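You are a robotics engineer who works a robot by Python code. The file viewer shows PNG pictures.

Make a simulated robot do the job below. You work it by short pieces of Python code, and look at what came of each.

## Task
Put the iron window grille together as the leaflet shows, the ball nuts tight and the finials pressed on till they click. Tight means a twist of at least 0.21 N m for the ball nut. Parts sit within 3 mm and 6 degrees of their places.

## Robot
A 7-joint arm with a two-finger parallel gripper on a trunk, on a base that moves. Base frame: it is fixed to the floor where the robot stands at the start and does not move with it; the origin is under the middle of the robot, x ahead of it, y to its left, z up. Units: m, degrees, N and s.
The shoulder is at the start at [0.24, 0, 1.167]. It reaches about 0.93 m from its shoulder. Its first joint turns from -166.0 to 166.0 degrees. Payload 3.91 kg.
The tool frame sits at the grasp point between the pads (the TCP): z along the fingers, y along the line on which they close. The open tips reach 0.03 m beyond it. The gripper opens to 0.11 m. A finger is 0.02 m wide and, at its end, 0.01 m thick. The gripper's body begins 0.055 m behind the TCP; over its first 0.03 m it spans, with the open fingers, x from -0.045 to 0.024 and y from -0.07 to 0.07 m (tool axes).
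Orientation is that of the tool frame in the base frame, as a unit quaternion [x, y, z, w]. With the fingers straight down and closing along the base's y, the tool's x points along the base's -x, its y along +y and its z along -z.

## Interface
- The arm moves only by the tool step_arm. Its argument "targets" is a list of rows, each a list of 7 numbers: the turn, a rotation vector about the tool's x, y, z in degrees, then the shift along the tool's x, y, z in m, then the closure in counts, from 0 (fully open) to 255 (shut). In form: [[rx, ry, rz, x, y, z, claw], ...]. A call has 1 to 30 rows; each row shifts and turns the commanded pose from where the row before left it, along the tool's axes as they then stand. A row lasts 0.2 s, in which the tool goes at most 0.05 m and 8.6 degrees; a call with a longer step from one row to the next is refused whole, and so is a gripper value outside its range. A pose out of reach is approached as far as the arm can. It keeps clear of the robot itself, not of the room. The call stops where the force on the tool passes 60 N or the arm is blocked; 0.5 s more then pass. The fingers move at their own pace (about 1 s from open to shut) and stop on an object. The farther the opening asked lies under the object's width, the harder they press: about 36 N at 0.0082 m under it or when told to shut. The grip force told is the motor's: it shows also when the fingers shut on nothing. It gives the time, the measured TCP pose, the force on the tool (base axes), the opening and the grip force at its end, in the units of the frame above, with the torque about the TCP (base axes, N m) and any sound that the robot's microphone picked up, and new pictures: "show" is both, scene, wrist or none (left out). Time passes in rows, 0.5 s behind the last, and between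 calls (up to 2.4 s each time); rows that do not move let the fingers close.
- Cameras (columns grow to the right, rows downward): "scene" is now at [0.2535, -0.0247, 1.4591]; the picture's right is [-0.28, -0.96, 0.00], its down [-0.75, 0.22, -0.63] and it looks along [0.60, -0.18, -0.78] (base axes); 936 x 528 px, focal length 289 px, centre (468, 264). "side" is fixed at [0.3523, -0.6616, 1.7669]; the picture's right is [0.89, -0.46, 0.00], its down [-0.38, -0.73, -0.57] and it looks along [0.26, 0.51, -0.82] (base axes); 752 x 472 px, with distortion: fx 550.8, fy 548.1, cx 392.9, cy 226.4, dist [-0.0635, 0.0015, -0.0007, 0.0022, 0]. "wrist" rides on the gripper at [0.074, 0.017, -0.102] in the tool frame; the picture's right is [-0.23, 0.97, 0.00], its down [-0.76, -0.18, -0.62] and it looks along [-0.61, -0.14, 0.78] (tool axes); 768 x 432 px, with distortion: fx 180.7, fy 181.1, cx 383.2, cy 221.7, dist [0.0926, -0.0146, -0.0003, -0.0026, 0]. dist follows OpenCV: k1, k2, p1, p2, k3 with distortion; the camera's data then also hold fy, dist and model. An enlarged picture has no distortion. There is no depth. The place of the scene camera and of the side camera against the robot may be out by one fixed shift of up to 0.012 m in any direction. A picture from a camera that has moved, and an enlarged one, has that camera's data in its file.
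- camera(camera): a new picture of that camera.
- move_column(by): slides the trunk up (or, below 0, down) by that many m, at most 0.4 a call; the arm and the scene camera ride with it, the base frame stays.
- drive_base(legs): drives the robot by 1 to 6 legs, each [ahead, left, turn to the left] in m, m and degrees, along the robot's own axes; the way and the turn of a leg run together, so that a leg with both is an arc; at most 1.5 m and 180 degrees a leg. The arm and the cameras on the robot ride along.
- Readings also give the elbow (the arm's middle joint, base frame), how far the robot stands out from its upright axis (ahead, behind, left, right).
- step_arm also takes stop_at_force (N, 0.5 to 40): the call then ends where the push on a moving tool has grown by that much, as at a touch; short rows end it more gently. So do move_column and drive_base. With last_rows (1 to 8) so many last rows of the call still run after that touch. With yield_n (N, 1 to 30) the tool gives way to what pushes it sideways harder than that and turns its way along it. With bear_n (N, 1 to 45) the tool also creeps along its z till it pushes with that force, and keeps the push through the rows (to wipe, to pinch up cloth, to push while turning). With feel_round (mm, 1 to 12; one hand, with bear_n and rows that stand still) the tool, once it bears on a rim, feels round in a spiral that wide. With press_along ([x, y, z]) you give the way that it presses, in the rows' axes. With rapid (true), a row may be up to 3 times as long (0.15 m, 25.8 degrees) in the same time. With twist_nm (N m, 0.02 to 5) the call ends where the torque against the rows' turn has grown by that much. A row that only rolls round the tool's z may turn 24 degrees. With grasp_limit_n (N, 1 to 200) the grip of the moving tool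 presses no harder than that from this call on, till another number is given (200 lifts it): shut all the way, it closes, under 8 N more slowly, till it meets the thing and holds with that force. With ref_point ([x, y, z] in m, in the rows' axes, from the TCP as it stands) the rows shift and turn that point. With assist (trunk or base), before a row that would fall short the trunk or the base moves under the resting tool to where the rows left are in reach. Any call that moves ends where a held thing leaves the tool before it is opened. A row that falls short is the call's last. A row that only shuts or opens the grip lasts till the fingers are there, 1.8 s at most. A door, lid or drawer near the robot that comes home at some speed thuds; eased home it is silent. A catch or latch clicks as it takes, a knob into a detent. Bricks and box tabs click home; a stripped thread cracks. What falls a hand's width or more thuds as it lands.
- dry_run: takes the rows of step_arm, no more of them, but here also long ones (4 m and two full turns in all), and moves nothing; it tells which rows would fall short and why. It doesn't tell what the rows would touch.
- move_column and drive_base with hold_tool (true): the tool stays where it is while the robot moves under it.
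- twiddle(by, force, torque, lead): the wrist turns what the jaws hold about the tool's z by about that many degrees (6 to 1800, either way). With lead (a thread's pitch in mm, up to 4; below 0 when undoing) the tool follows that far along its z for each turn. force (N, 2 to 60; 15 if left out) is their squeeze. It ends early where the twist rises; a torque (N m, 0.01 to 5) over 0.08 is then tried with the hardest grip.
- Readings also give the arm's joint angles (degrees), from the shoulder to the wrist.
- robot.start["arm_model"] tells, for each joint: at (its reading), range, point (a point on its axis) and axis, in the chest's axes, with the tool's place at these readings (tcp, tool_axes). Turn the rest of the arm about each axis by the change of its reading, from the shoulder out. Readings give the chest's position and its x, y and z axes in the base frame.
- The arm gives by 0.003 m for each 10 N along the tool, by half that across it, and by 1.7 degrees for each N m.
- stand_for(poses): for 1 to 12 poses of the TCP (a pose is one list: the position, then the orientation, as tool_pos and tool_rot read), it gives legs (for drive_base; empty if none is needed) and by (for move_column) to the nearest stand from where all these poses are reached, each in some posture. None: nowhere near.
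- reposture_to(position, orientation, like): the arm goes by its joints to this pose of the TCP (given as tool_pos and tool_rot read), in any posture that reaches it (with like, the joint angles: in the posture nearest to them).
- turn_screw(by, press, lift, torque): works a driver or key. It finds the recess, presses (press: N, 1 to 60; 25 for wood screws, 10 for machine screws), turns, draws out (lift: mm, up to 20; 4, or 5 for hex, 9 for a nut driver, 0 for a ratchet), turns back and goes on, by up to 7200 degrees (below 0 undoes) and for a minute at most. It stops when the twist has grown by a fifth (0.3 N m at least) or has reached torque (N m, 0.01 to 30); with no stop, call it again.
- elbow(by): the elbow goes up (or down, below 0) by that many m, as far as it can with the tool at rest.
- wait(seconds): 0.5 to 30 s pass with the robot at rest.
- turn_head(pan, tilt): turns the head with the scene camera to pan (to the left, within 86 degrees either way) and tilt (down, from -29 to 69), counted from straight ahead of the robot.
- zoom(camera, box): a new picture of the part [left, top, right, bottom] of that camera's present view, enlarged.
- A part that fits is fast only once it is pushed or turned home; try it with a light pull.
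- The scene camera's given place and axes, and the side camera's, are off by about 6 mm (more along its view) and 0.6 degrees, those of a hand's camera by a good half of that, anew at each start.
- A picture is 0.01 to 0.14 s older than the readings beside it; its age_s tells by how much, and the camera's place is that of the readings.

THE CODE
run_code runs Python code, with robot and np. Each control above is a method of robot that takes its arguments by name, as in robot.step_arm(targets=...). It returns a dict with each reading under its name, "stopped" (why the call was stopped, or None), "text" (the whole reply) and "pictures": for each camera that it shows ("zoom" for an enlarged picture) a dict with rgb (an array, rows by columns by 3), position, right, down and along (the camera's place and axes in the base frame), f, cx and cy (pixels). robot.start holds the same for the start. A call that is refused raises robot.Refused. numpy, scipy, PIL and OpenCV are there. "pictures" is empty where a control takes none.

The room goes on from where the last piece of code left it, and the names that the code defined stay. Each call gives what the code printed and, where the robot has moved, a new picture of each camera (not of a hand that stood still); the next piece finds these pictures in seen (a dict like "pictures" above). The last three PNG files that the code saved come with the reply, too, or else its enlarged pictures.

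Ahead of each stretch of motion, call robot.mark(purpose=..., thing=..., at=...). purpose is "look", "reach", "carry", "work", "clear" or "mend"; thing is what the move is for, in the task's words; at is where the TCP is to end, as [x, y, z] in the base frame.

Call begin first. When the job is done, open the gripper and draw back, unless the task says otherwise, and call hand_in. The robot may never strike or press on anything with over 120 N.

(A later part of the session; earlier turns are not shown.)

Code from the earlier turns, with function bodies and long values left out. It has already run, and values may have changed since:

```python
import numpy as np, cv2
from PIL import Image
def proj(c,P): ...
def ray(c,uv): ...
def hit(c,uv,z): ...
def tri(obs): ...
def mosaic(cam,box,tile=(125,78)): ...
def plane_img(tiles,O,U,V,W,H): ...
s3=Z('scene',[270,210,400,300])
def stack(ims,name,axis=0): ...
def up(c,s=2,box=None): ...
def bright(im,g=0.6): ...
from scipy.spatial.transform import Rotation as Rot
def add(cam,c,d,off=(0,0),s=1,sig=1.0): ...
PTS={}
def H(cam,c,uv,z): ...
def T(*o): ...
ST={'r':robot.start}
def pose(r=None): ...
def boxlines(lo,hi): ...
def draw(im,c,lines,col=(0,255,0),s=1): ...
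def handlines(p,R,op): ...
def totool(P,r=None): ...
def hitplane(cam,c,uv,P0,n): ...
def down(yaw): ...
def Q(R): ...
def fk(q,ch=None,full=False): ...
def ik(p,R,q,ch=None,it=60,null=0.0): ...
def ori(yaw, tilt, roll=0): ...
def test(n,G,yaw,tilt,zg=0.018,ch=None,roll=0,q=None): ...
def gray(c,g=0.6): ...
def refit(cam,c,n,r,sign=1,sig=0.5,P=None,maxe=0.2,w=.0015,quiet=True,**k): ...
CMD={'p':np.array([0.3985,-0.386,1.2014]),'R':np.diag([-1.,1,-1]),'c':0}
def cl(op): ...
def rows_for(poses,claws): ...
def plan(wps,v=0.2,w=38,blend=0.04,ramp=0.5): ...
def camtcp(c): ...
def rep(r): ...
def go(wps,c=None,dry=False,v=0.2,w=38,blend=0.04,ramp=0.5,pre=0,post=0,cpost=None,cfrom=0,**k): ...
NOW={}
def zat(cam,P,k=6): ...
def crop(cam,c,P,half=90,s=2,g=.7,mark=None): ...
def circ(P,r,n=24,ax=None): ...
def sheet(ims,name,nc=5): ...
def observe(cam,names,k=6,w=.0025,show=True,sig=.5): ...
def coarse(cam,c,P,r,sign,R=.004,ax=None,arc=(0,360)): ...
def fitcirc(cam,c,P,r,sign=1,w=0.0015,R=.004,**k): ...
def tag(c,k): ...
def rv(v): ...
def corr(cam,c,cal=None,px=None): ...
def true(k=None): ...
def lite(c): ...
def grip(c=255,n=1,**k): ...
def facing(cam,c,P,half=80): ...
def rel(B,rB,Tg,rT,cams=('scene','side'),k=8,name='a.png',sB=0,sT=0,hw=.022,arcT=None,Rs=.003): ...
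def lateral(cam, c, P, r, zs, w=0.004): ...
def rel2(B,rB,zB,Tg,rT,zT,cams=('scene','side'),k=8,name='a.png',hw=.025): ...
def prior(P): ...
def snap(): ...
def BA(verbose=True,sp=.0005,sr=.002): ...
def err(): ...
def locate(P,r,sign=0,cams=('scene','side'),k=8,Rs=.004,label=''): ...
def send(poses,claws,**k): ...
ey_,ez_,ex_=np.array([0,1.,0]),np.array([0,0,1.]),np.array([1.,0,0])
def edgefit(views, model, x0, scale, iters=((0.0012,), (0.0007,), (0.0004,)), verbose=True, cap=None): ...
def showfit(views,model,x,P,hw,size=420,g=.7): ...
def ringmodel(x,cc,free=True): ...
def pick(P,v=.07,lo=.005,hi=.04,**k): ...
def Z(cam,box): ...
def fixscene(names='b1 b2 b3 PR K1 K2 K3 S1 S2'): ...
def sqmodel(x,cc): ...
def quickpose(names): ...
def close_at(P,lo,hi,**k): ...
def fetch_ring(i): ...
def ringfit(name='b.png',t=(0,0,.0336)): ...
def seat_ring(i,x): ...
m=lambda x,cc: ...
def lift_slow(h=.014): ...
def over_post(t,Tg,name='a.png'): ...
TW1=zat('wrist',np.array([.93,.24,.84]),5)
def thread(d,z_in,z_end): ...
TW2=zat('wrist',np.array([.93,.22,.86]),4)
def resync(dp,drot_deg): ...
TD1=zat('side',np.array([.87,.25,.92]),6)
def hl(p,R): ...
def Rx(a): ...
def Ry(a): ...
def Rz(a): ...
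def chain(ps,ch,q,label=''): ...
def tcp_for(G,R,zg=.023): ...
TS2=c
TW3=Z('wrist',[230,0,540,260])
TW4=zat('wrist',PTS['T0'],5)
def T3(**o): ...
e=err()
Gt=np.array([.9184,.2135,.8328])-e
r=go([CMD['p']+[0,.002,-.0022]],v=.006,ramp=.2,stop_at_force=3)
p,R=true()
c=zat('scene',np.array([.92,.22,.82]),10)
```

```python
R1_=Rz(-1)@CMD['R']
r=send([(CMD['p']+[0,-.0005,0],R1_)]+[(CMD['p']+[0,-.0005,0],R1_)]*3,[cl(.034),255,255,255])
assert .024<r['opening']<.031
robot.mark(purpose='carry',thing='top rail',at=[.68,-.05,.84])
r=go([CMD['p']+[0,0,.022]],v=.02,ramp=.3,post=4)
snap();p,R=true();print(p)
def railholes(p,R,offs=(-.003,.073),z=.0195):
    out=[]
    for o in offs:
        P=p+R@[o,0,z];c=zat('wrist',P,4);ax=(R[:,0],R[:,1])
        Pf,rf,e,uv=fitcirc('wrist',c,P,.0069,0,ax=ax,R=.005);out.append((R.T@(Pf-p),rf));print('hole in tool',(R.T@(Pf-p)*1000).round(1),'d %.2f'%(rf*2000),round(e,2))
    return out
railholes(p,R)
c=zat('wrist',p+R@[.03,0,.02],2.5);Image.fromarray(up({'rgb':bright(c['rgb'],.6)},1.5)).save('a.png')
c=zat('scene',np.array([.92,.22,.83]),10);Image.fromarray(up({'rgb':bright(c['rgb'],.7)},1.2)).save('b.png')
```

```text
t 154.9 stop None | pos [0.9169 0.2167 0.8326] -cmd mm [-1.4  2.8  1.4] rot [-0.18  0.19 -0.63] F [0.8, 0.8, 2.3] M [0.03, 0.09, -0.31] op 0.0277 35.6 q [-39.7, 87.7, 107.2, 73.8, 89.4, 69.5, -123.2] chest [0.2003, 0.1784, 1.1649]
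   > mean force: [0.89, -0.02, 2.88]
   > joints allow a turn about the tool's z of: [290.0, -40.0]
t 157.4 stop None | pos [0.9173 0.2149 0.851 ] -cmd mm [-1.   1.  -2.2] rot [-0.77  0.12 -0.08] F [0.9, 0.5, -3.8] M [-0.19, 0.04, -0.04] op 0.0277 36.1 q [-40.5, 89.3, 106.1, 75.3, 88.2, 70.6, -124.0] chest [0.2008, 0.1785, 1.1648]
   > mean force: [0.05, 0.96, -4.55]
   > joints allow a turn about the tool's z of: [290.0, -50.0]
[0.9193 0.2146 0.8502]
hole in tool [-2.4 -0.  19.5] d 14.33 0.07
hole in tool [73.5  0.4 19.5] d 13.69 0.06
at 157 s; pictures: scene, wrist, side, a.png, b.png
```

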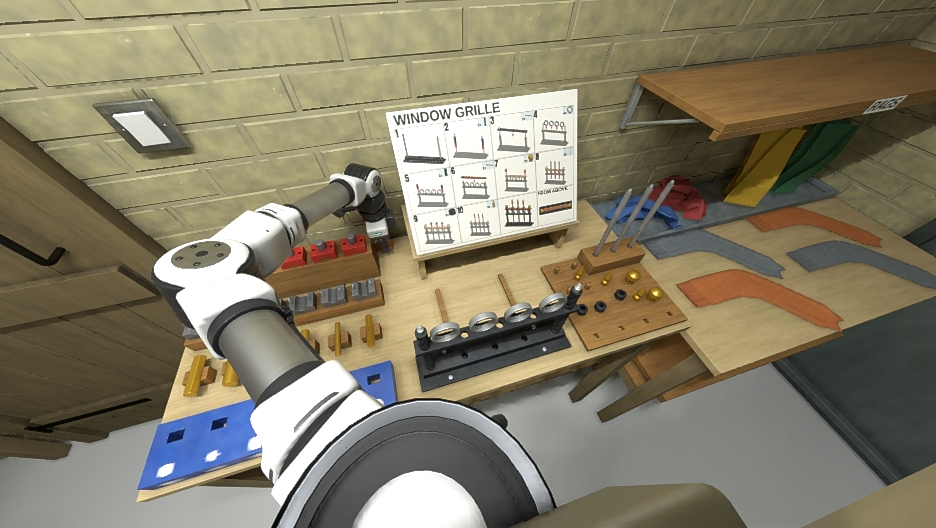

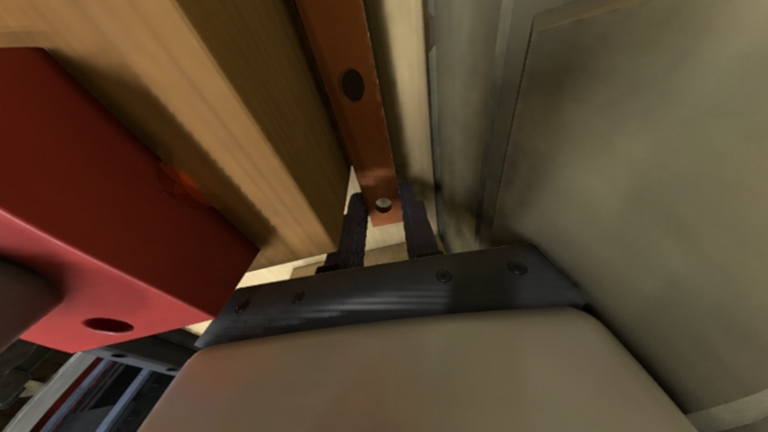

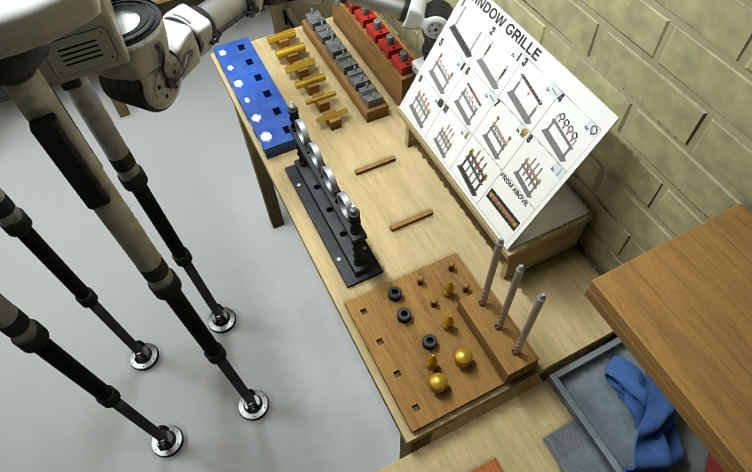

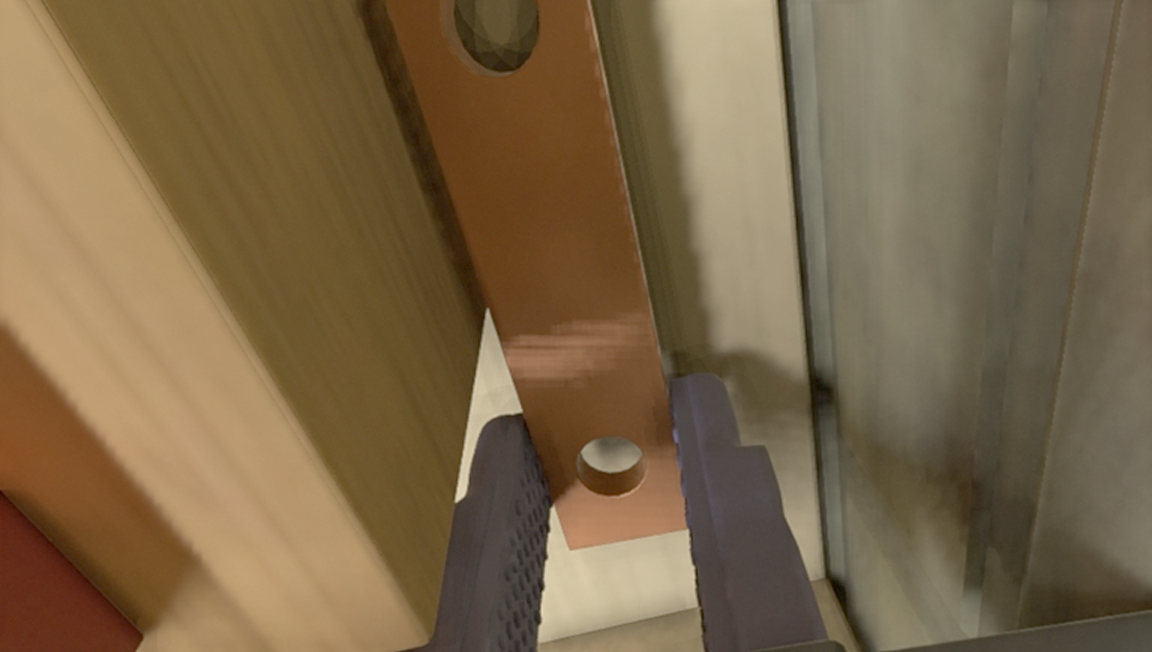

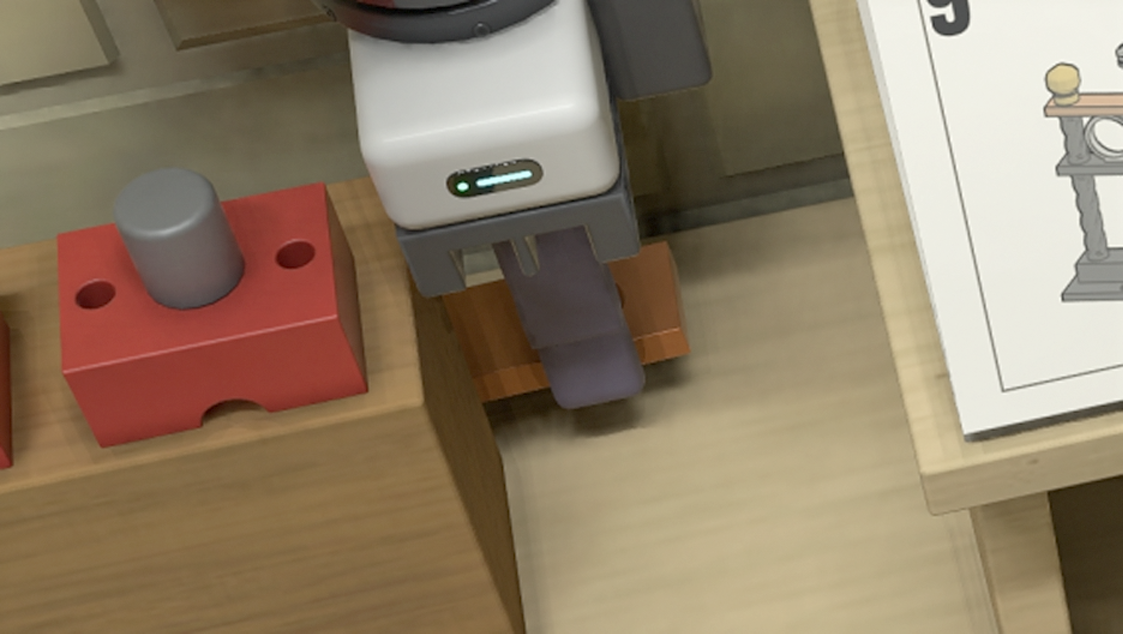

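```python
sc=NOW['scene'];sd=NOW['side']
print('switch',[hitplane('scene',sc,uv,np.array([.972,0,0]),ex_) for uv in [(157,100),(190,150),(95,103)]])
print('battens',[H('side',sd,uv,.811) for uv in [(356,170),(394,157),(390,226),(432,211)]])
cb=zat('scene',np.array([.68,.2,.81]),4);Image.fromarray(draw(up({'rgb':cb['rgb']},1.4),corr('scene',cb),boxlines((.671,-.085,.8005),(.699,.243,.8105)),s=1.4)).save('a.png')
LR=.306;ZG=.0235
Gc0=CMD['p']+CMD['R'][:,2]*ZG;th0=3.8
def zr(th): return LR*np.sin(np.radians(th))+.006*np.cos(np.radians(th))
def sm(x): x=np.clip(x,0,1);return x*x*(3-2*x)
def ladder(th):
    lean=4+4*sm((th-th0)/20);R=Rz(-1)@Rx(-(th-th0))@Ry(-lean)@ori(270,0)
    G=Gc0+[.002*sm((th-10)/20),-.006*sm((th-th0)/8)-.008*sm((th-30)/50),zr(min(th,80))-zr(th0)+.022*sm((th-76)/17.8)]
    return G-R[:,2]*ZG,R
print(np.linalg.norm(ladder(th0)[0]-CMD['p']),Rot.from_matrix(ladder(th0)[1]@CMD['R'].T).magnitude())
ps=[ladder(t) for t in np.linspace(th0,93.8,16)[1:]]
Rh=ps[-1][1]
def lay(th,yf,x):
    R=Rx(-(th-th0))@ori(270,0);G=np.array([x,yf-LR*np.cos(np.radians(th)),.8005+zr(th)]);return G-R[:,2]*ZG,R
ps+=[(ps[-1][0]+[-.1,0,0],Rh),(lay(90,.24,.685)[0]+[0,0,.02],lay(93.8,.24,.685)[1])]+[lay(t,.24,.685) for t in np.linspace(85,2,12)]
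print(robot.dry_run(targets=rows_for(ps,[255]*len(ps)))['text'])
q=np.array(ST['r']['joint angles']);ch=np.array(ST['r']['chest position'])
for p_,R_ in ps:
    q,e=ik(p_,R_,q,ch,null=.01);print(p_.round(3),round(e,4),q.round(0),fk(q,ch,True)[2][3].round(2))
```

```text
switch [array([0.972 , 0.5066, 1.2309]), array([0.972 , 0.5165, 1.1411]), array([0.972 , 0.591 , 1.2356])]
battens [array([0.6468, 0.1087, 0.811 ]), array([0.7419, 0.1044, 0.811 ]), array([ 0.6445, -0.0662,  0.811 ]), array([ 0.7428, -0.0723,  0.811 ])]
0.0 1.8479700078846898e-16
every row is in reach
[0.918 0.211 0.885] 0.0 [ -43.   90.  101.   77.   85.   71. -122.] [0.59 0.4  1.16]
[0.918 0.213 0.915] 0.0 [ -47.   89.   97.   79.   82.   71. -120.] [0.57 0.42 1.16]
[0.918 0.215 0.945] 0.0 [ -49.   89.   93.   79.   79.   72. -118.] [0.56 0.43 1.16]
[0.919 0.217 0.973] 0.0 [ -51.   88.   88.   78.   74.   73. -116.] [0.56 0.43 1.15]
[0.919 0.219 0.999] 0.0 [ -52.   87.   85.   77.   70.   75. -114.] [0.55 0.44 1.15]
[0.919 0.221 1.023] 0.0 [ -52.   86.   81.   75.   66.   76. -112.] [0.55 0.44 1.14]
[0.919 0.222 1.044] 0.0 [ -53.   85.   78.   73.   62.   78. -111.] [0.55 0.44 1.14]
[0.919 0.222 1.063] 0.0 [ -53.   84.   76.   72.   58.   79. -110.] [0.54 0.44 1.13]
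[0.919 0.222 1.079] 0.0 [ -53.   82.   73.   70.   54.   79. -109.] [0.54 0.44 1.13]
[0.919 0.222 1.092] 0.0 [ -53.   80.   71.   69.   51.   80. -108.] [0.54 0.44 1.12]
[0.919 0.222 1.102] 0.0 [ -53.   78.   69.   68.   47.   80. -108.] [0.54 0.44 1.11]
[0.919 0.222 1.109] 0.0 [ -52.   76.   67.   67.   44.   80. -107.] [0.54 0.44 1.09]
[0.919 0.223 1.116] 0.0 [ -52.   74.   65.   66.   41.   79. -106.] [0.54 0.44 1.08]
[0.919 0.223 1.124] 0.0 [ -52.   72.   63.   66.   37.   79. -106.] [0.54 0.43 1.07]
[0.919 0.223 1.128] 0.0 [ -51.   69.   62.   65.   34.   79. -105.] [0.54 0.43 1.05]
[0.819 0.223 1.128] 0.0 [ -68.   62.   66.   91.   37.   72. -113.] [0.45 0.47 1.01]
[0.685 0.263 1.128] 0.0 [ -86.   57.   69.  107.   32.   83. -117.] [0.36 0.48 0.98]
[0.685 0.237 1.109] 0.0 [ -86.   61.   72.  111.   38.   80. -118.] [0.36 0.49 1.  ]
[0.685 0.196 1.107] 0.0 [ -84.   65.   73.  116.   43.   75. -122.] [0.37 0.5  1.02]
[0.685 0.156 1.099] 0.0 [ -80.   71.   75.  120.   48.   70. -127.] [0.39 0.51 1.05]
[0.685 0.118 1.087] 0.0 [ -76.   76.   78.  124.   53.   65. -132.] [0.42 0.51 1.09]
[0.685 0.082 1.069] 0.0 [ -71.   82.   81.  126.   59.   61. -139.] [0.45 0.51 1.12]
[0.685 0.049 1.046] 0.0 [ -65.   88.   84.  127.   65.   58. -147.] [0.49 0.49 1.16]
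[0.685 0.018 1.02 ] 0.0 [ -57.   94.   88.  127.   71.   56. -155.] [0.52 0.46 1.19]
[ 0.685 -0.008  0.989] 0.0 [ -49.   98.   93.  125.   77.   56. -162.] [0.56 0.43 1.21]
[ 0.685 -0.03   0.955] 0.0 [ -41.  100.   98.  123.   82.   57. -169.] [0.59 0.38 1.22]
[ 0.685 -0.047  0.919] 0.0 [ -28.  113.  112.  119.   77.   47. -172.] [0.61 0.31 1.29]
[ 0.685 -0.059  0.881] 0.0 [ -12.  121.  130.  115.   69.   39. -172.] [0.62 0.22 1.33]
[ 0.685 -0.067  0.841] 0.0 [   2.  121.  143.  109.   63.   38. -172.] [0.62 0.14 1.33]
at 157 s; pictures: scene, wrist, side, a.png
```

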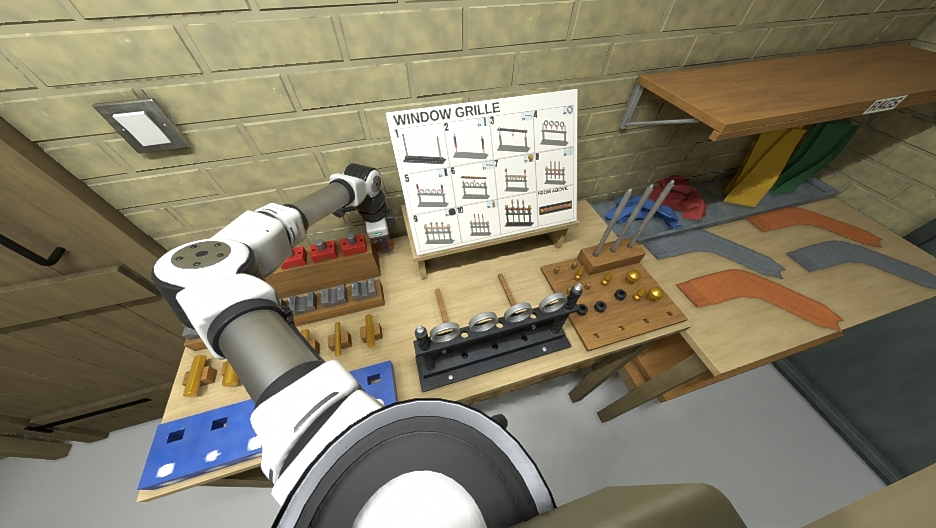

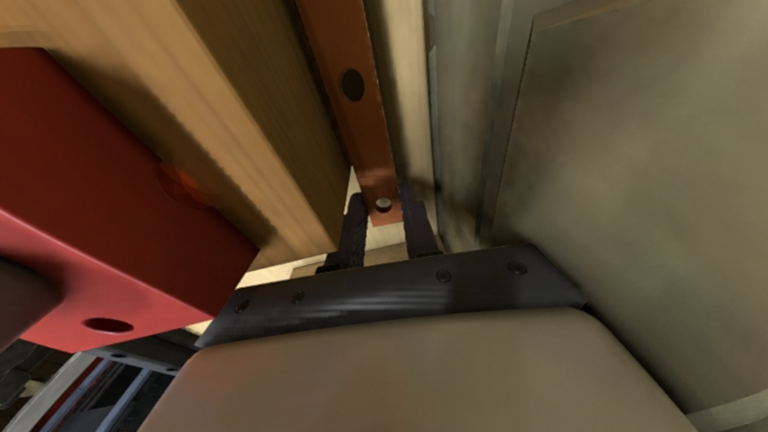

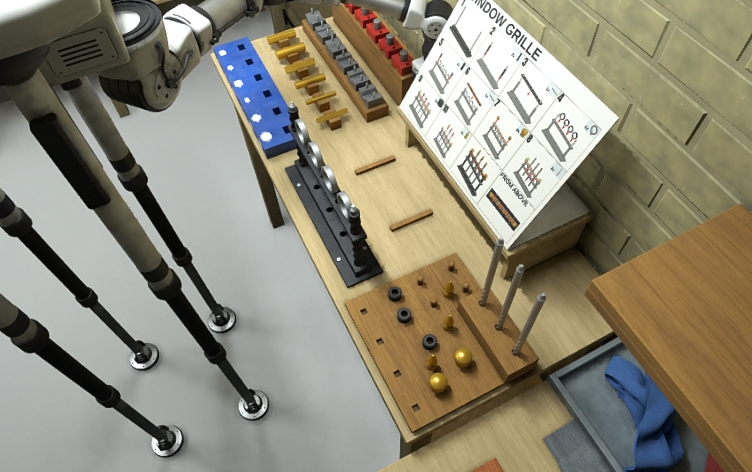

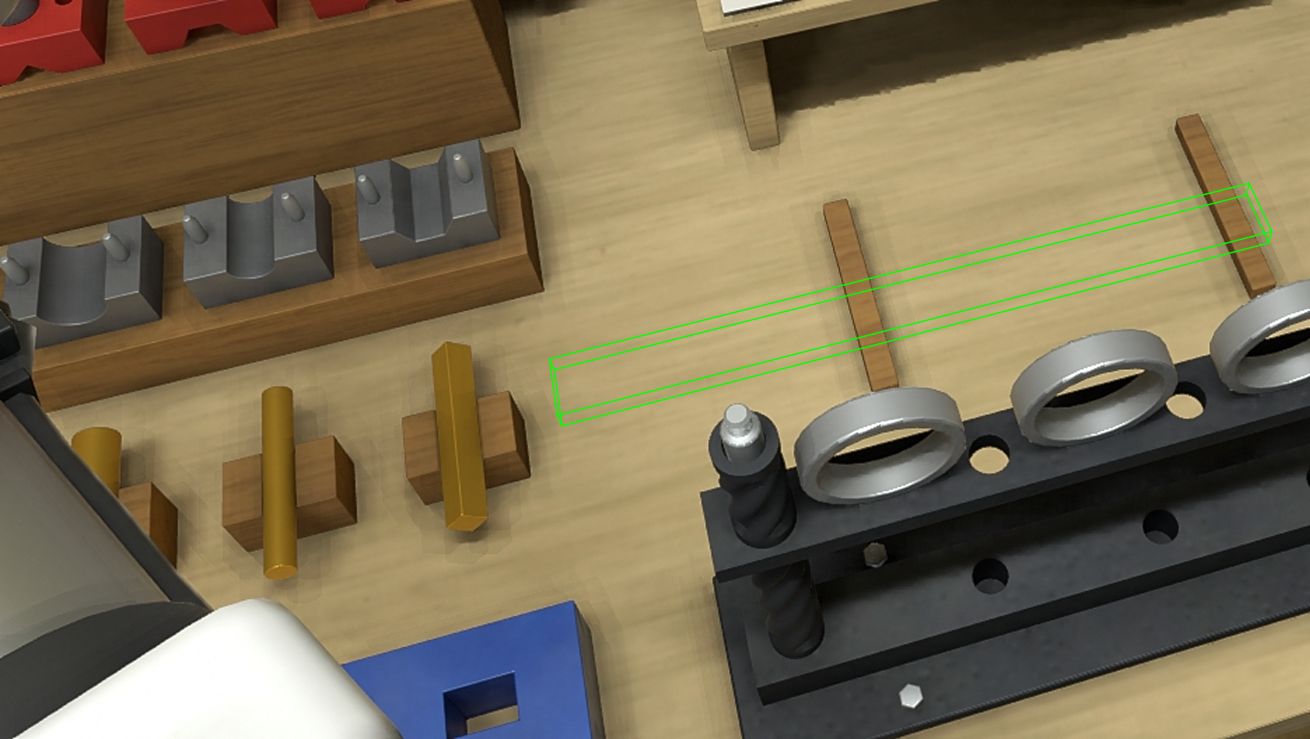

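```python
def arc(f,a,b,n,ramp=.25):
    t=np.arange(1,n+1)/n;v=1/(1-ramp)
    s=np.where(t<ramp,v*t*t/2/ramp,np.where(t>1-ramp,1-v*(1-t)**2/2/ramp,v*(t-ramp/2)))
    return [f(a+(b-a)*x) for x in s]
def railangle():
    # pitch of the rail in the hand from its two nearest holes (76 mm apart), seen by the wrist camera
    p,R=true();rays=[]
    for o in (-.003,.074):
        P=p+R@[o,0,.0195+max(o,0)*.05];c=zat('wrist',P,4)
        Pf,rf,e,uv=fitcirc('wrist',c,P,.007,0,ax=(R[:,0],R[:,1]),R=.006);cp=corr('wrist',c)['position']
        P3=cp+(Pf-cp)*.0069/rf;print('hole in tool',(R.T@(Pf-p)*1000).round(1),'d %.2f'%(rf*2000),round(e,2),'by size',(R.T@(P3-p)*1000).round(1))
    c=zat('wrist',p+R@[.02,0,.02],2.5);Image.fromarray(up({'rgb':bright(c['rgb'],.6)},1.3)).save('a.png')
    c=zat('scene',p+R@[.02,0,.02],9);Image.fromarray(up({'rgb':bright(c['rgb'],.7)},1.2)).save('b.png')
ps=arc(ladder,th0,30,16)
r=send(ps+[ps[-1]]*2,[255]*18)
snap();railangle()
```

```text
t 161.7 stop None | pos [0.9172 0.221  0.9841] -cmd mm [-1.6  2.7  1.6] rot [-0.02 -0.02 -0.19] F [-0.2, 1.3, -2.8] M [0.35, 0.03, -0.01] op 0.0277 35.9 q [-51.6, 89.3, 89.3, 77.9, 70.1, 72.3, -113.9] chest [0.2007, 0.1784, 1.1648]
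   > mean force: [0.23, 1.08, -3.09]
   > joints allow a turn about the tool's z of: [280.0, -60.0]
hole in tool [-2.2  0.  19.5] d 14.62 0.07 by size [ 2.1  1.  12.7]
hole in tool [73.3  0.  23.2] d 14.13 0.05 by size [73.4  0.5 20.3]
at 162 s; pictures: scene, wrist, side, a.png, b.png
```

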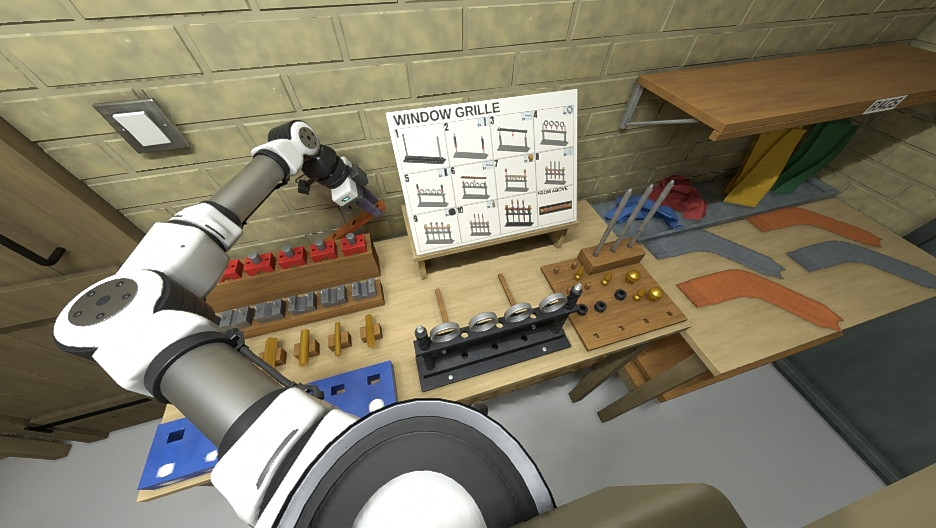

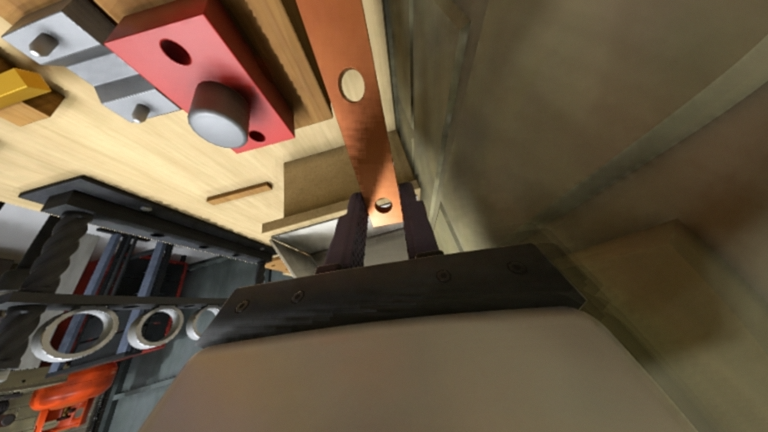

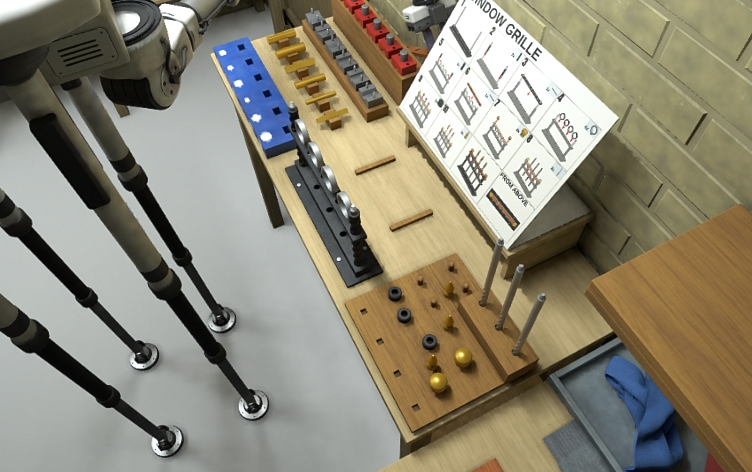

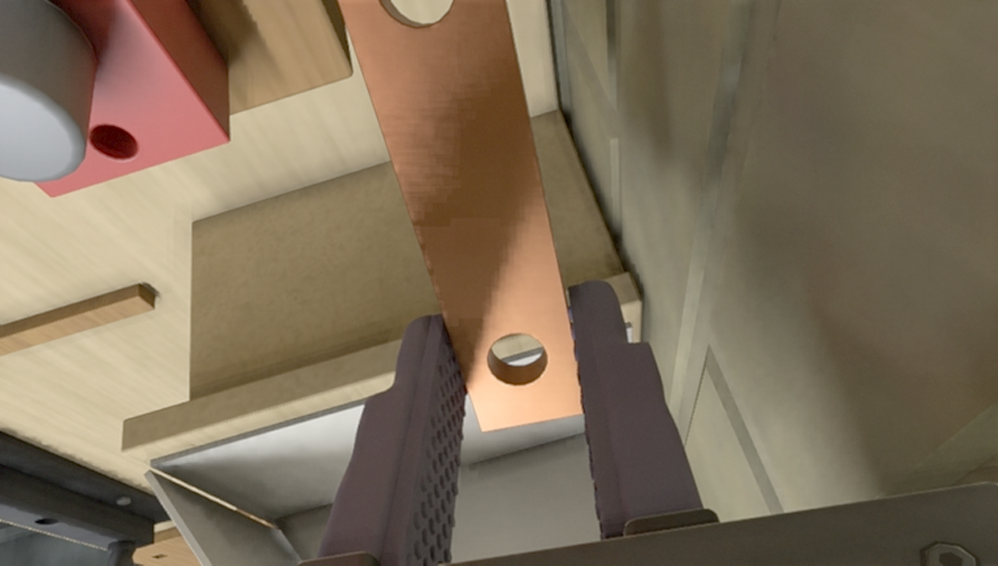

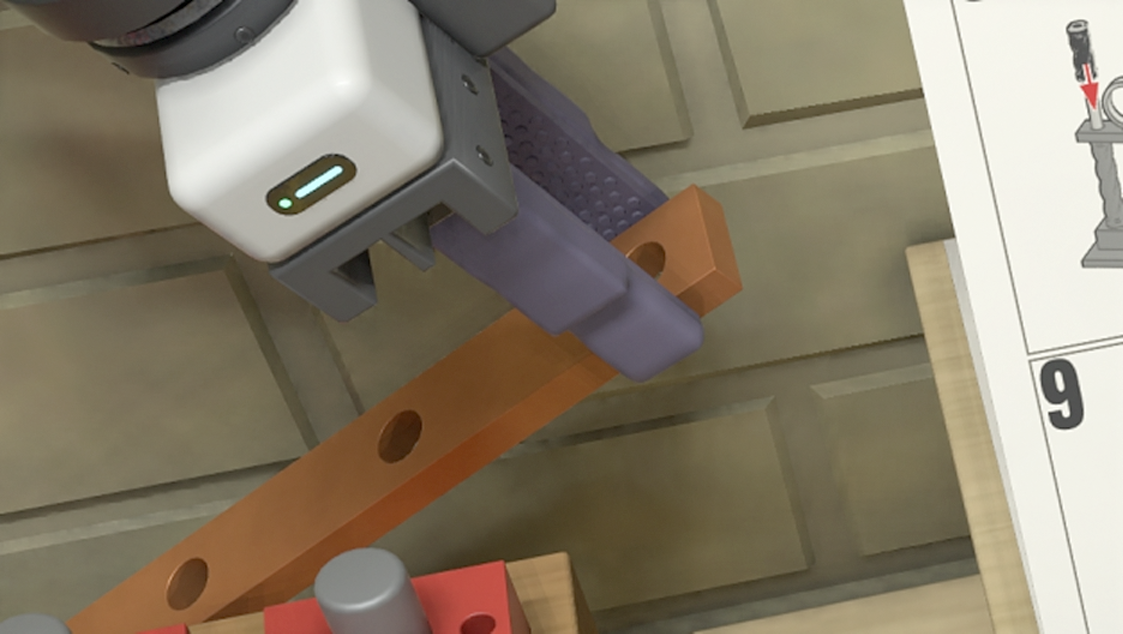

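```python
def ladder2(th):
    p,R=ladder(th);return p+[0,0,.002*sm((th-30)/15)+.003*sm((th-60)/20)],R
ps=arc(ladder2,30,93.0,22)
r=send(ps+[ps[-1]]*2,[255]*24)
snap();railangle()
c=zat('scene',np.array([.92,.2,.97]),3);Image.fromarray(up({'rgb':bright(c['rgb'],.7)},1.3)).save('c.png')
```

```text
t 167.3 stop None | pos [0.9169 0.2252 1.1343] -cmd mm [-2.2  2.   1.2] rot [ 0.12  0.07 -0.12] F [0.2, 1.3, -6.0] M [0.25, 0.03, 0.01] op 0.0277 35.5 q [-52.2, 71.1, 63.7, 65.8, 32.9, 78.2, -104.9] chest [0.2009, 0.1784, 1.1648]
   > mean force: [-0.13, 0.09, -6.67]
   > joints allow a turn about the tool's z of: [290.0, -110.0]
hole in tool [-1.7  0.3 19.5] d 14.38 0.1 by size [ 1.5  1.  14.6]
hole in tool [73.6  0.5 23.2] d 13.63 0.07 by size [73.5  0.3 24.7]
at 167 s; pictures: scene, wrist, side, a.png, b.png, c.png
```

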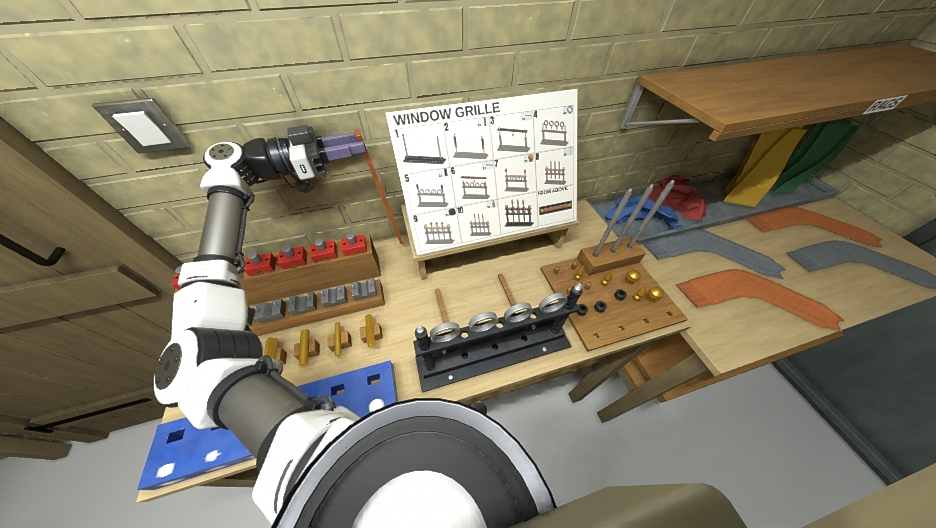

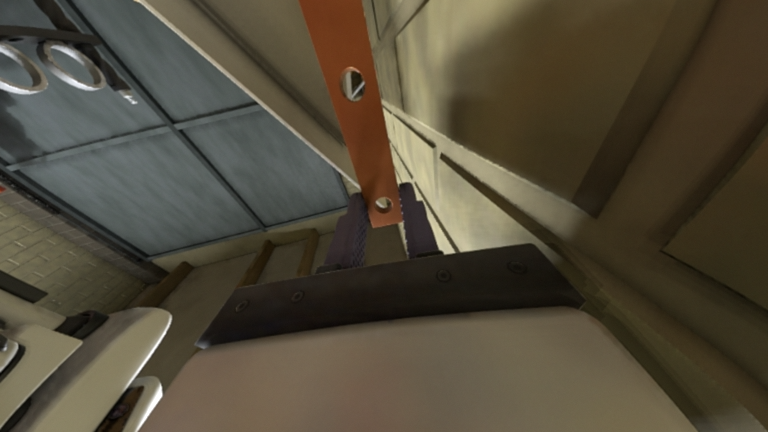

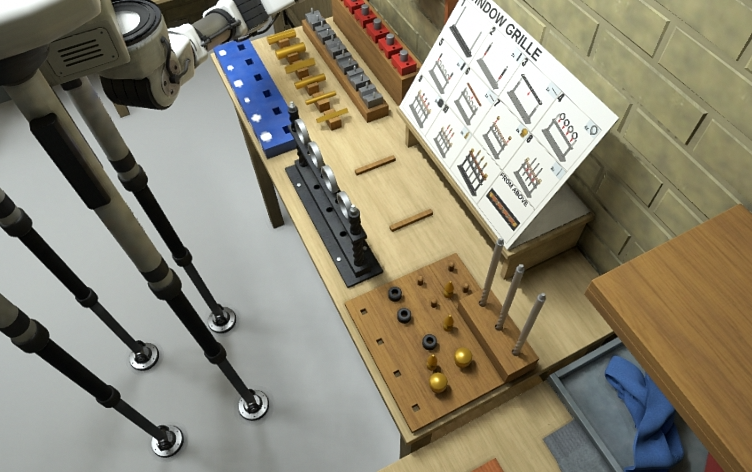

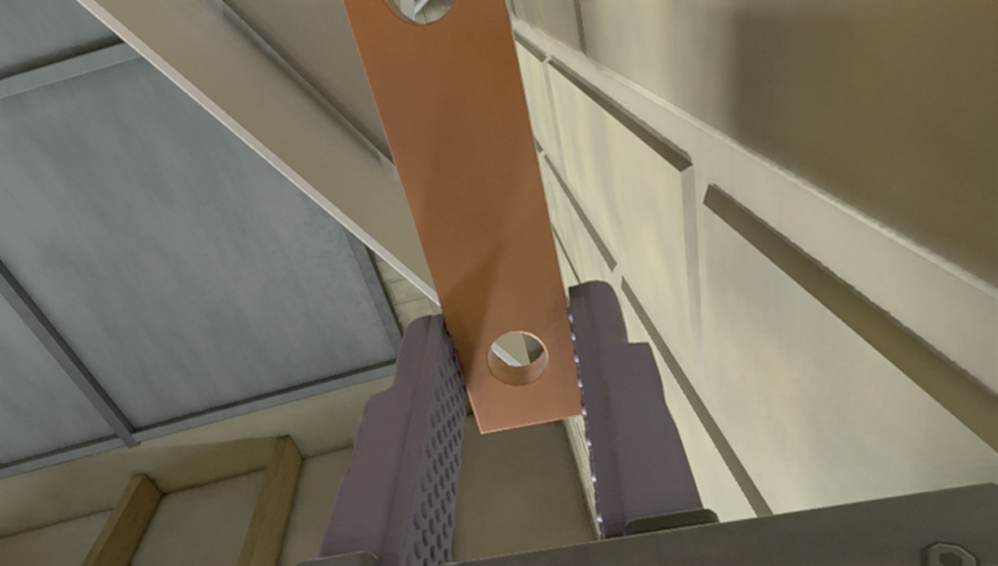

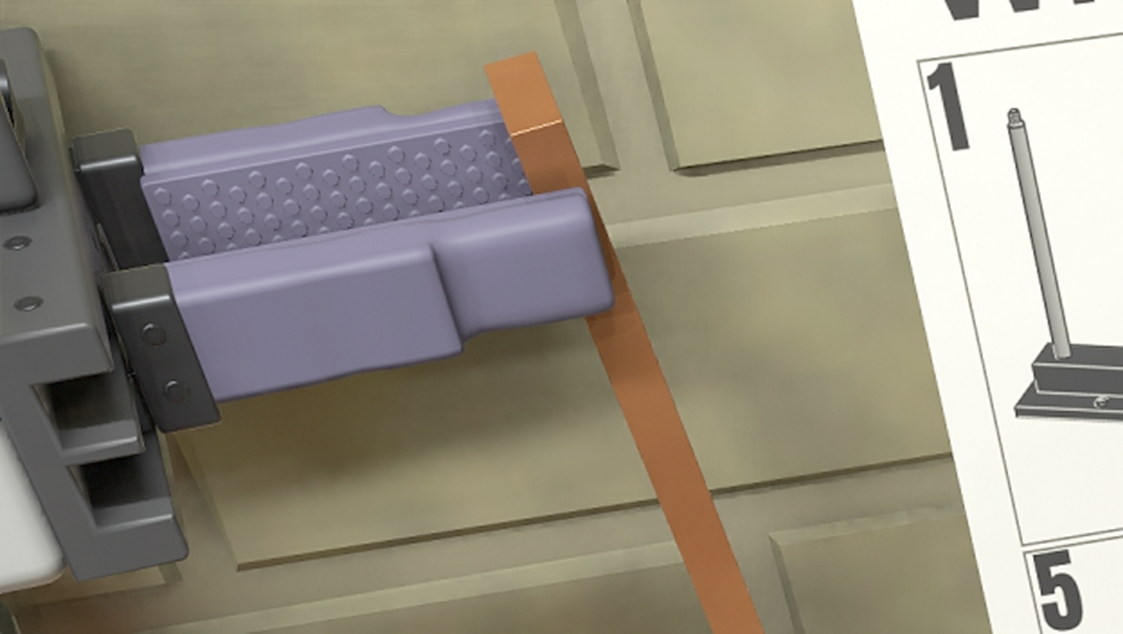

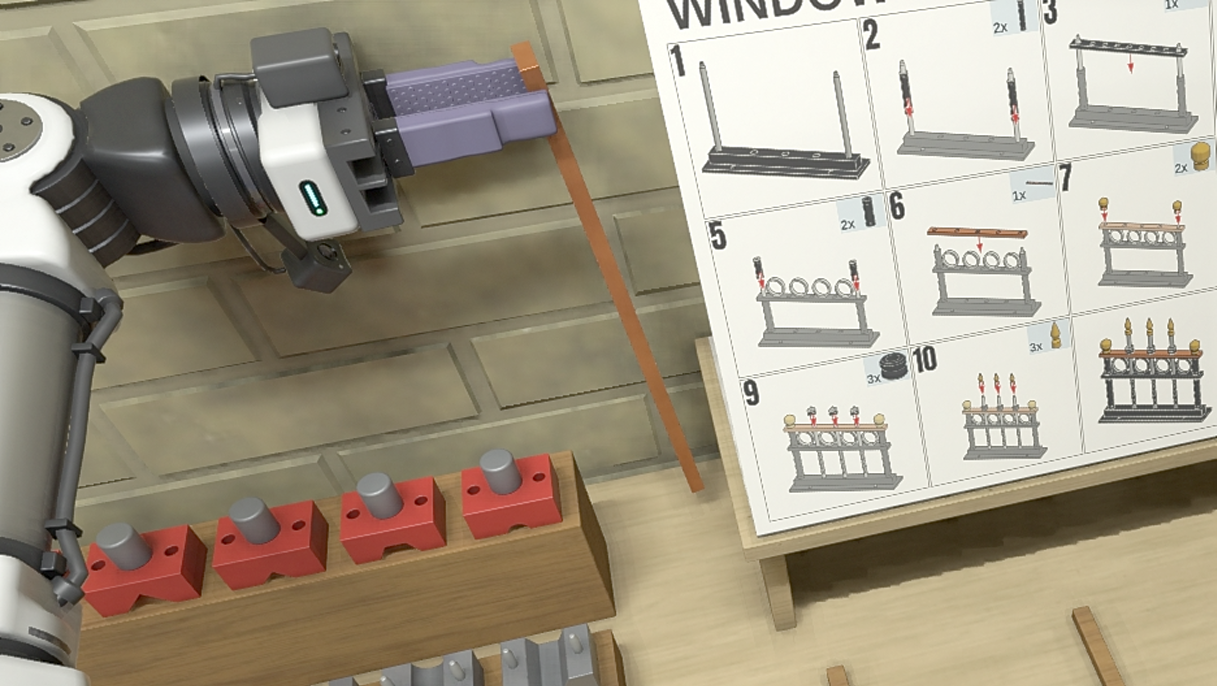

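```python
fixscene('b1 b2 b3 PL PR K2 K3 m2 m4');p,R=true()
cb=zat('scene',p+R@[.02,0,.02],9);cf=zat('scene',np.array([.92,.175,.83]),12)
P0=p+R@[0,-.014,0]
top=[R.T@(hitplane('scene',cb,np.array(uv)/1.2,P0,R[:,1])-p) for uv in [(511,135),(562,120)]];print(top)
foot=[R.T@(hitplane('scene',c,np.array(uv)/1.3,P0,R[:,1])-p) for uv in [(693,492),(704,489)]];print(foot,[p+R@f for f in foot])
rel_=np.degrees(np.arctan2(foot[1][2]-top[1][2],foot[1][0]-top[1][0]));print('angle in hand',rel_,np.linalg.norm(foot[1]-top[1]))
Ft=np.array([foot[1][0],0,foot[1][2]])   # the foot's lower edge, tool frame
def lay(th,F,yaw,hb=.0108,db=.116):
    R=Rz(yaw-270)@Rx(-(th-rel_))@ori(270,0);u=Rz(yaw-270)@np.array([0,1.,0]);F=np.array(F,float);tb=np.degrees(np.arcsin(hb/db))
    if th<tb: F=F+[0,0,hb-db*np.sin(np.radians(th))]
    return F-R@Ft,R
for yaw,F in ((256,(.735,.222,.8005)),(252,(.745,.215,.8005))):
    q=np.array(ST['r']['joint angles']);ch=np.array(ST['r']['chest position']);print(yaw)
    for th in (90,70,50,30,20,10,0):
        p_,R_=lay(th,F,yaw);q,e=ik(p_,R_,q,ch,null=.02);print(th,p_.round(3),round(e,4),q.round(0),fk(q,ch,True)[2][3].round(2))
cz=zat('side',np.array([.73,.2,.81]),4);Image.fromarray(up({'rgb':cz['rgb']},1.4)).save('a.png')
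print(H('scene',cb if False else NOW['scene'],(384,304),.8005))
```

```text
scene shift [-0.03 -0.05  0.09] ['b1', 'b2', 'b3', 'PL', 'PR', 'K2', 'K3', 'm2', 'm4'] 0.8
[array([-0.0234, -0.014 ,  0.0198]), array([-0.0244, -0.014 ,  0.0292])]
[array([ 0.3033, -0.014 ,  0.0548]), array([ 0.3035, -0.014 ,  0.0631])] [array([0.9112, 0.1726, 0.8288]), array([0.9121, 0.1643, 0.8285])]
angle in hand 5.894443148099283 0.32965087708673246
256
90 [0.743 0.253 1.109] 0.0 [ -70.   67.   70.   89.   29.   95. -107.] [0.44 0.48 1.03]
70 [0.717 0.148 1.101] 0.0 [ -69.   76.   75.  107.   41.   81. -116.] [0.46 0.49 1.08]
50 [0.693 0.053 1.057] 0.0 [ -60.   87.   82.  119.   56.   68. -130.] [0.51 0.47 1.15]
30 [ 0.674 -0.022  0.982] 0.0 [ -44.   97.   93.  122.   74.   63. -150.] [0.58 0.4  1.2 ]
20 [ 0.668 -0.049  0.936] 0.0 [ -34.   98.   99.  120.   83.   65. -160.] [0.62 0.35 1.21]
10 [ 0.663 -0.067  0.885] 0.0 [ -24.   95.  105.  116.   91.   70. -168.] [0.64 0.29 1.19]
0 [ 0.66  -0.077  0.843] 0.0 [ -18.   86.  105.  111.  100.   83. -171.] [0.65 0.25 1.13]
252
90 [0.755 0.245 1.109] 0.0 [ -66.   68.   70.   85.   28.   98. -106.] [0.47 0.48 1.04]
70 [0.722 0.143 1.101] 0.0 [ -66.   76.   75.  104.   40.   83. -113.] [0.47 0.49 1.09]
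50 [0.691 0.05  1.057] 0.0 [ -59.   86.   82.  117.   55.   71. -127.] [0.52 0.47 1.15]
30 [ 0.667 -0.024  0.982] 0.0 [ -43.   96.   93.  122.   73.   64. -147.] [0.59 0.4  1.2 ]
20 [ 0.659 -0.05   0.936] 0.0 [ -34.   97.   99.  121.   83.   66. -157.] [0.62 0.35 1.2 ]
10 [ 0.653 -0.069  0.885] 0.0 [ -24.   95.  105.  118.   92.   71. -165.] [0.64 0.29 1.19]
0 [ 0.65  -0.078  0.843] 0.0 [ -15.   94.  111.  113.   96.   75. -171.] [0.66 0.24 1.18]
[0.7437 0.2449 0.8005]
at 167 s; pictures: a.png
```

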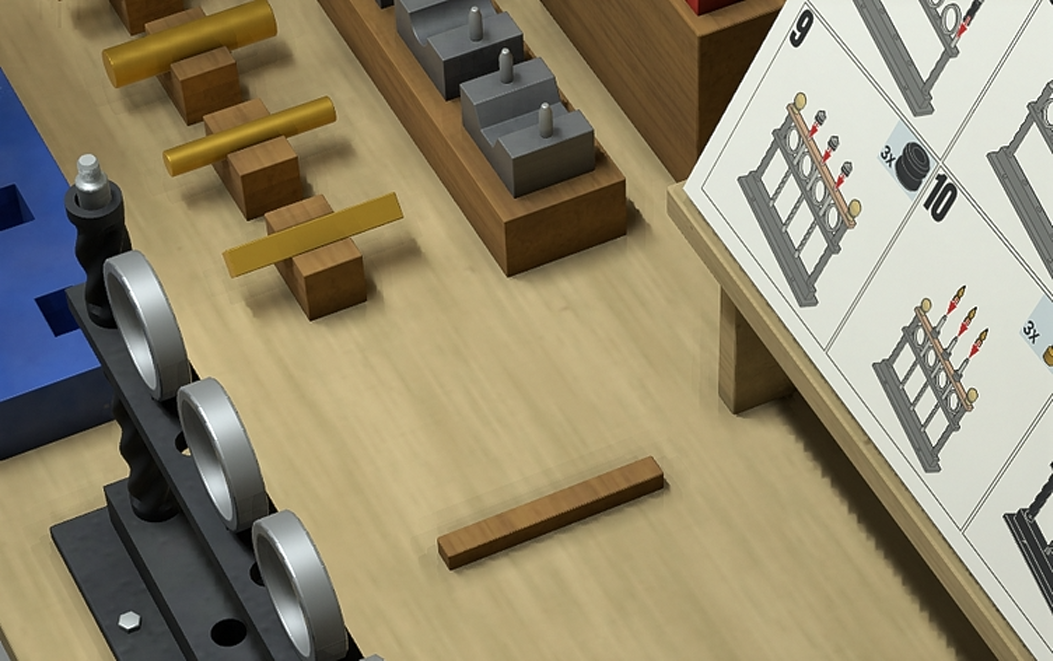

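```python
print(err())
YAW=254;F=np.array([.740,.219,.8005])
pv,Rv=lay(90,F,YAW)
p1,R1=lay(90,(.82,.197,.8265),266)
p2,R2=lay(90,F+[.01,-.008,.02],YAW)
p3,R3=lay(87,F+[0,0,.008],YAW)
r=go([(p1,R1),(p2,R2),(p3,R3)],v=.09,w=15,ramp=.8,blend=[.03,.01],post=2);assert not r['stopped']
snap();print(err())
p,R=true();print('foot',p+R@Ft)
c=zat('side',F+[0,0,.02],6);Image.fromarray(draw(up({'rgb':bright(c['rgb'])},1.4),corr('side',c),[(p+R@(Ft+[0,-.014,0]),p+R@(Ft+[0,.014,0]))],s=1.4)).save('a.png')
```

```text
[-0.0002  0.0007 -0.0001]
t 171.0 stop None | pos [0.7435 0.2373 1.1179] -cmd mm [-0.7  3.5 -0.2] rot [-0.09 -0.   -0.15] F [-0.1, 0.4, -6.6] M [0.14, -0.08, 0.0] op 0.0277 36.3 q [-68.0, 67.3, 68.0, 90.1, 31.6, 95.7, -109.6] chest [0.2011, 0.1787, 1.1656]
   > mean force: [0.12, -0.03, -6.32]
   > joints allow a turn about the tool's z of: [300.0, -120.0]
[ 0.0007  0.0023 -0.0006]
foot [0.7405 0.2207 0.808 ]
at 171 s; pictures: scene, wrist, side, a.png
```

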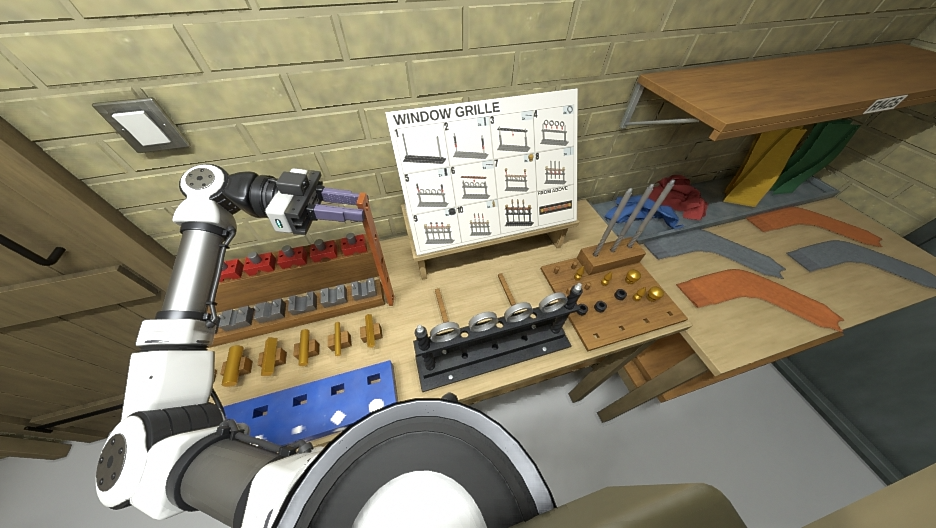

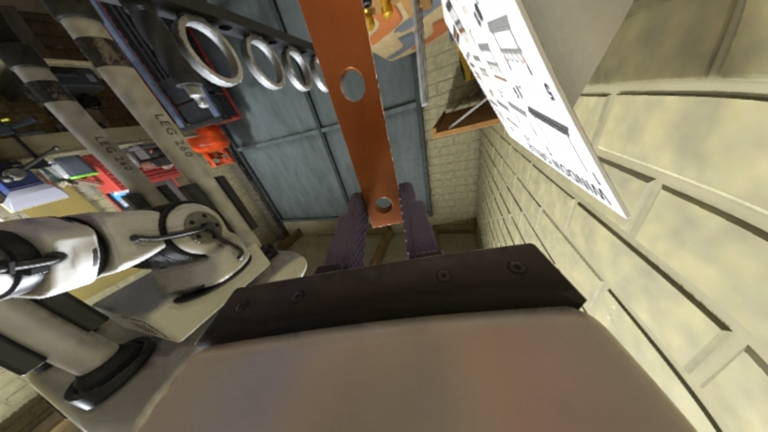

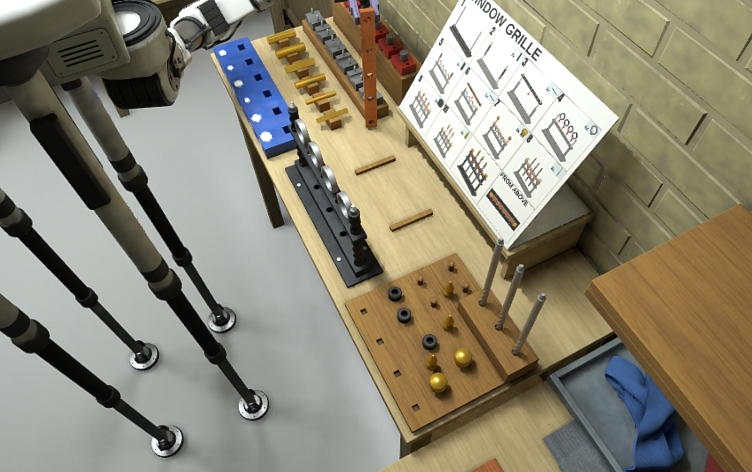

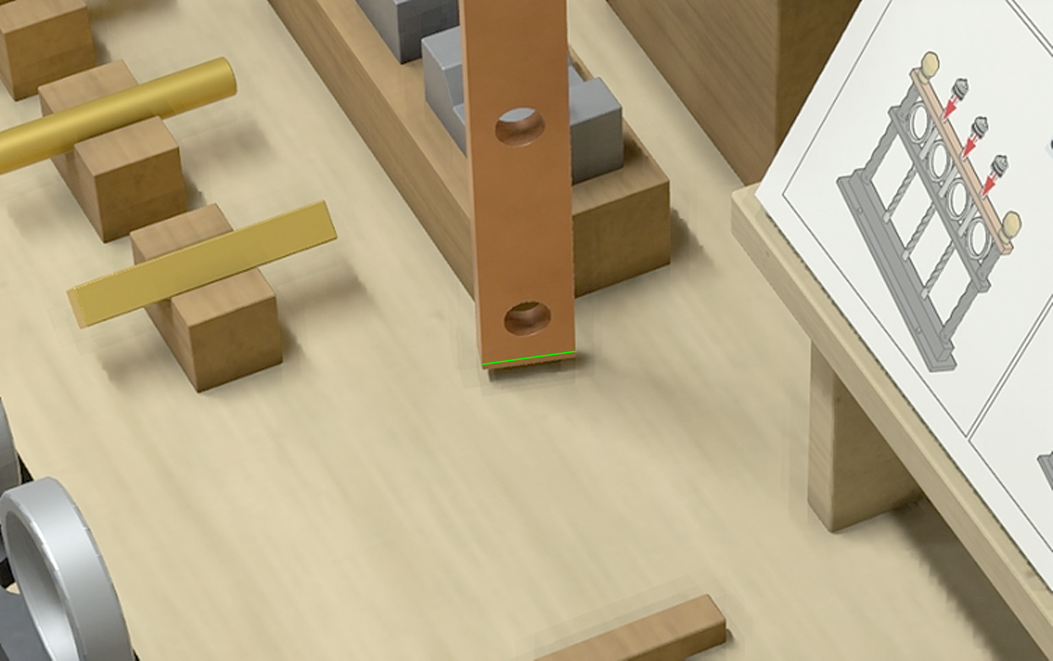

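```python
r=go([CMD['p']+[0,0,-.011]],v=.012,ramp=.2,stop_at_force=2.5)
Fc=CMD['p']+CMD['R']@Ft;print('commanded foot',Fc)
def lay2(th):
    p_,R_=lay(th,Fc+[0,0,-.0007*sm((87-th)/8)],YAW);return p_,R_
print(np.linalg.norm(lay2(87)[0]-CMD['p']))
ps=arc(lay2,87,7,26)
print(robot.dry_run(targets=rows_for(ps+[lay2(t) for t in (5,3,1,0)],[255]*30))['text'])
```

```text
t 172.7 stop stopped in row 6: the force on the tool changed by as much as was asked; the commanded pose now lies on the row's line, as far along as the tool got | pos [0.7434 0.2364 1.1123] -cmd mm [-0.8  2.6  0.2] rot [-0.14  0.07 -0.19] F [0.3, 0.0, -4.0] M [0.11, -0.04, -0.02] op 0.0277 36.1 q [-68.2, 66.8, 68.5, 90.1, 32.0, 95.8, -109.1] chest [0.2008, 0.1787, 1.1656]
   > joints allow a turn about the tool's z of: [300.0, -120.0]
   > stopped in row 6: the force on the tool changed by as much as was asked; the commanded pose now lies on the row's line, as far along as the tool got
commanded foot [0.74   0.219  0.8025]
2.7755575615628914e-17
every row is in reach
at 173 s; pictures: scene, wrist, side
```

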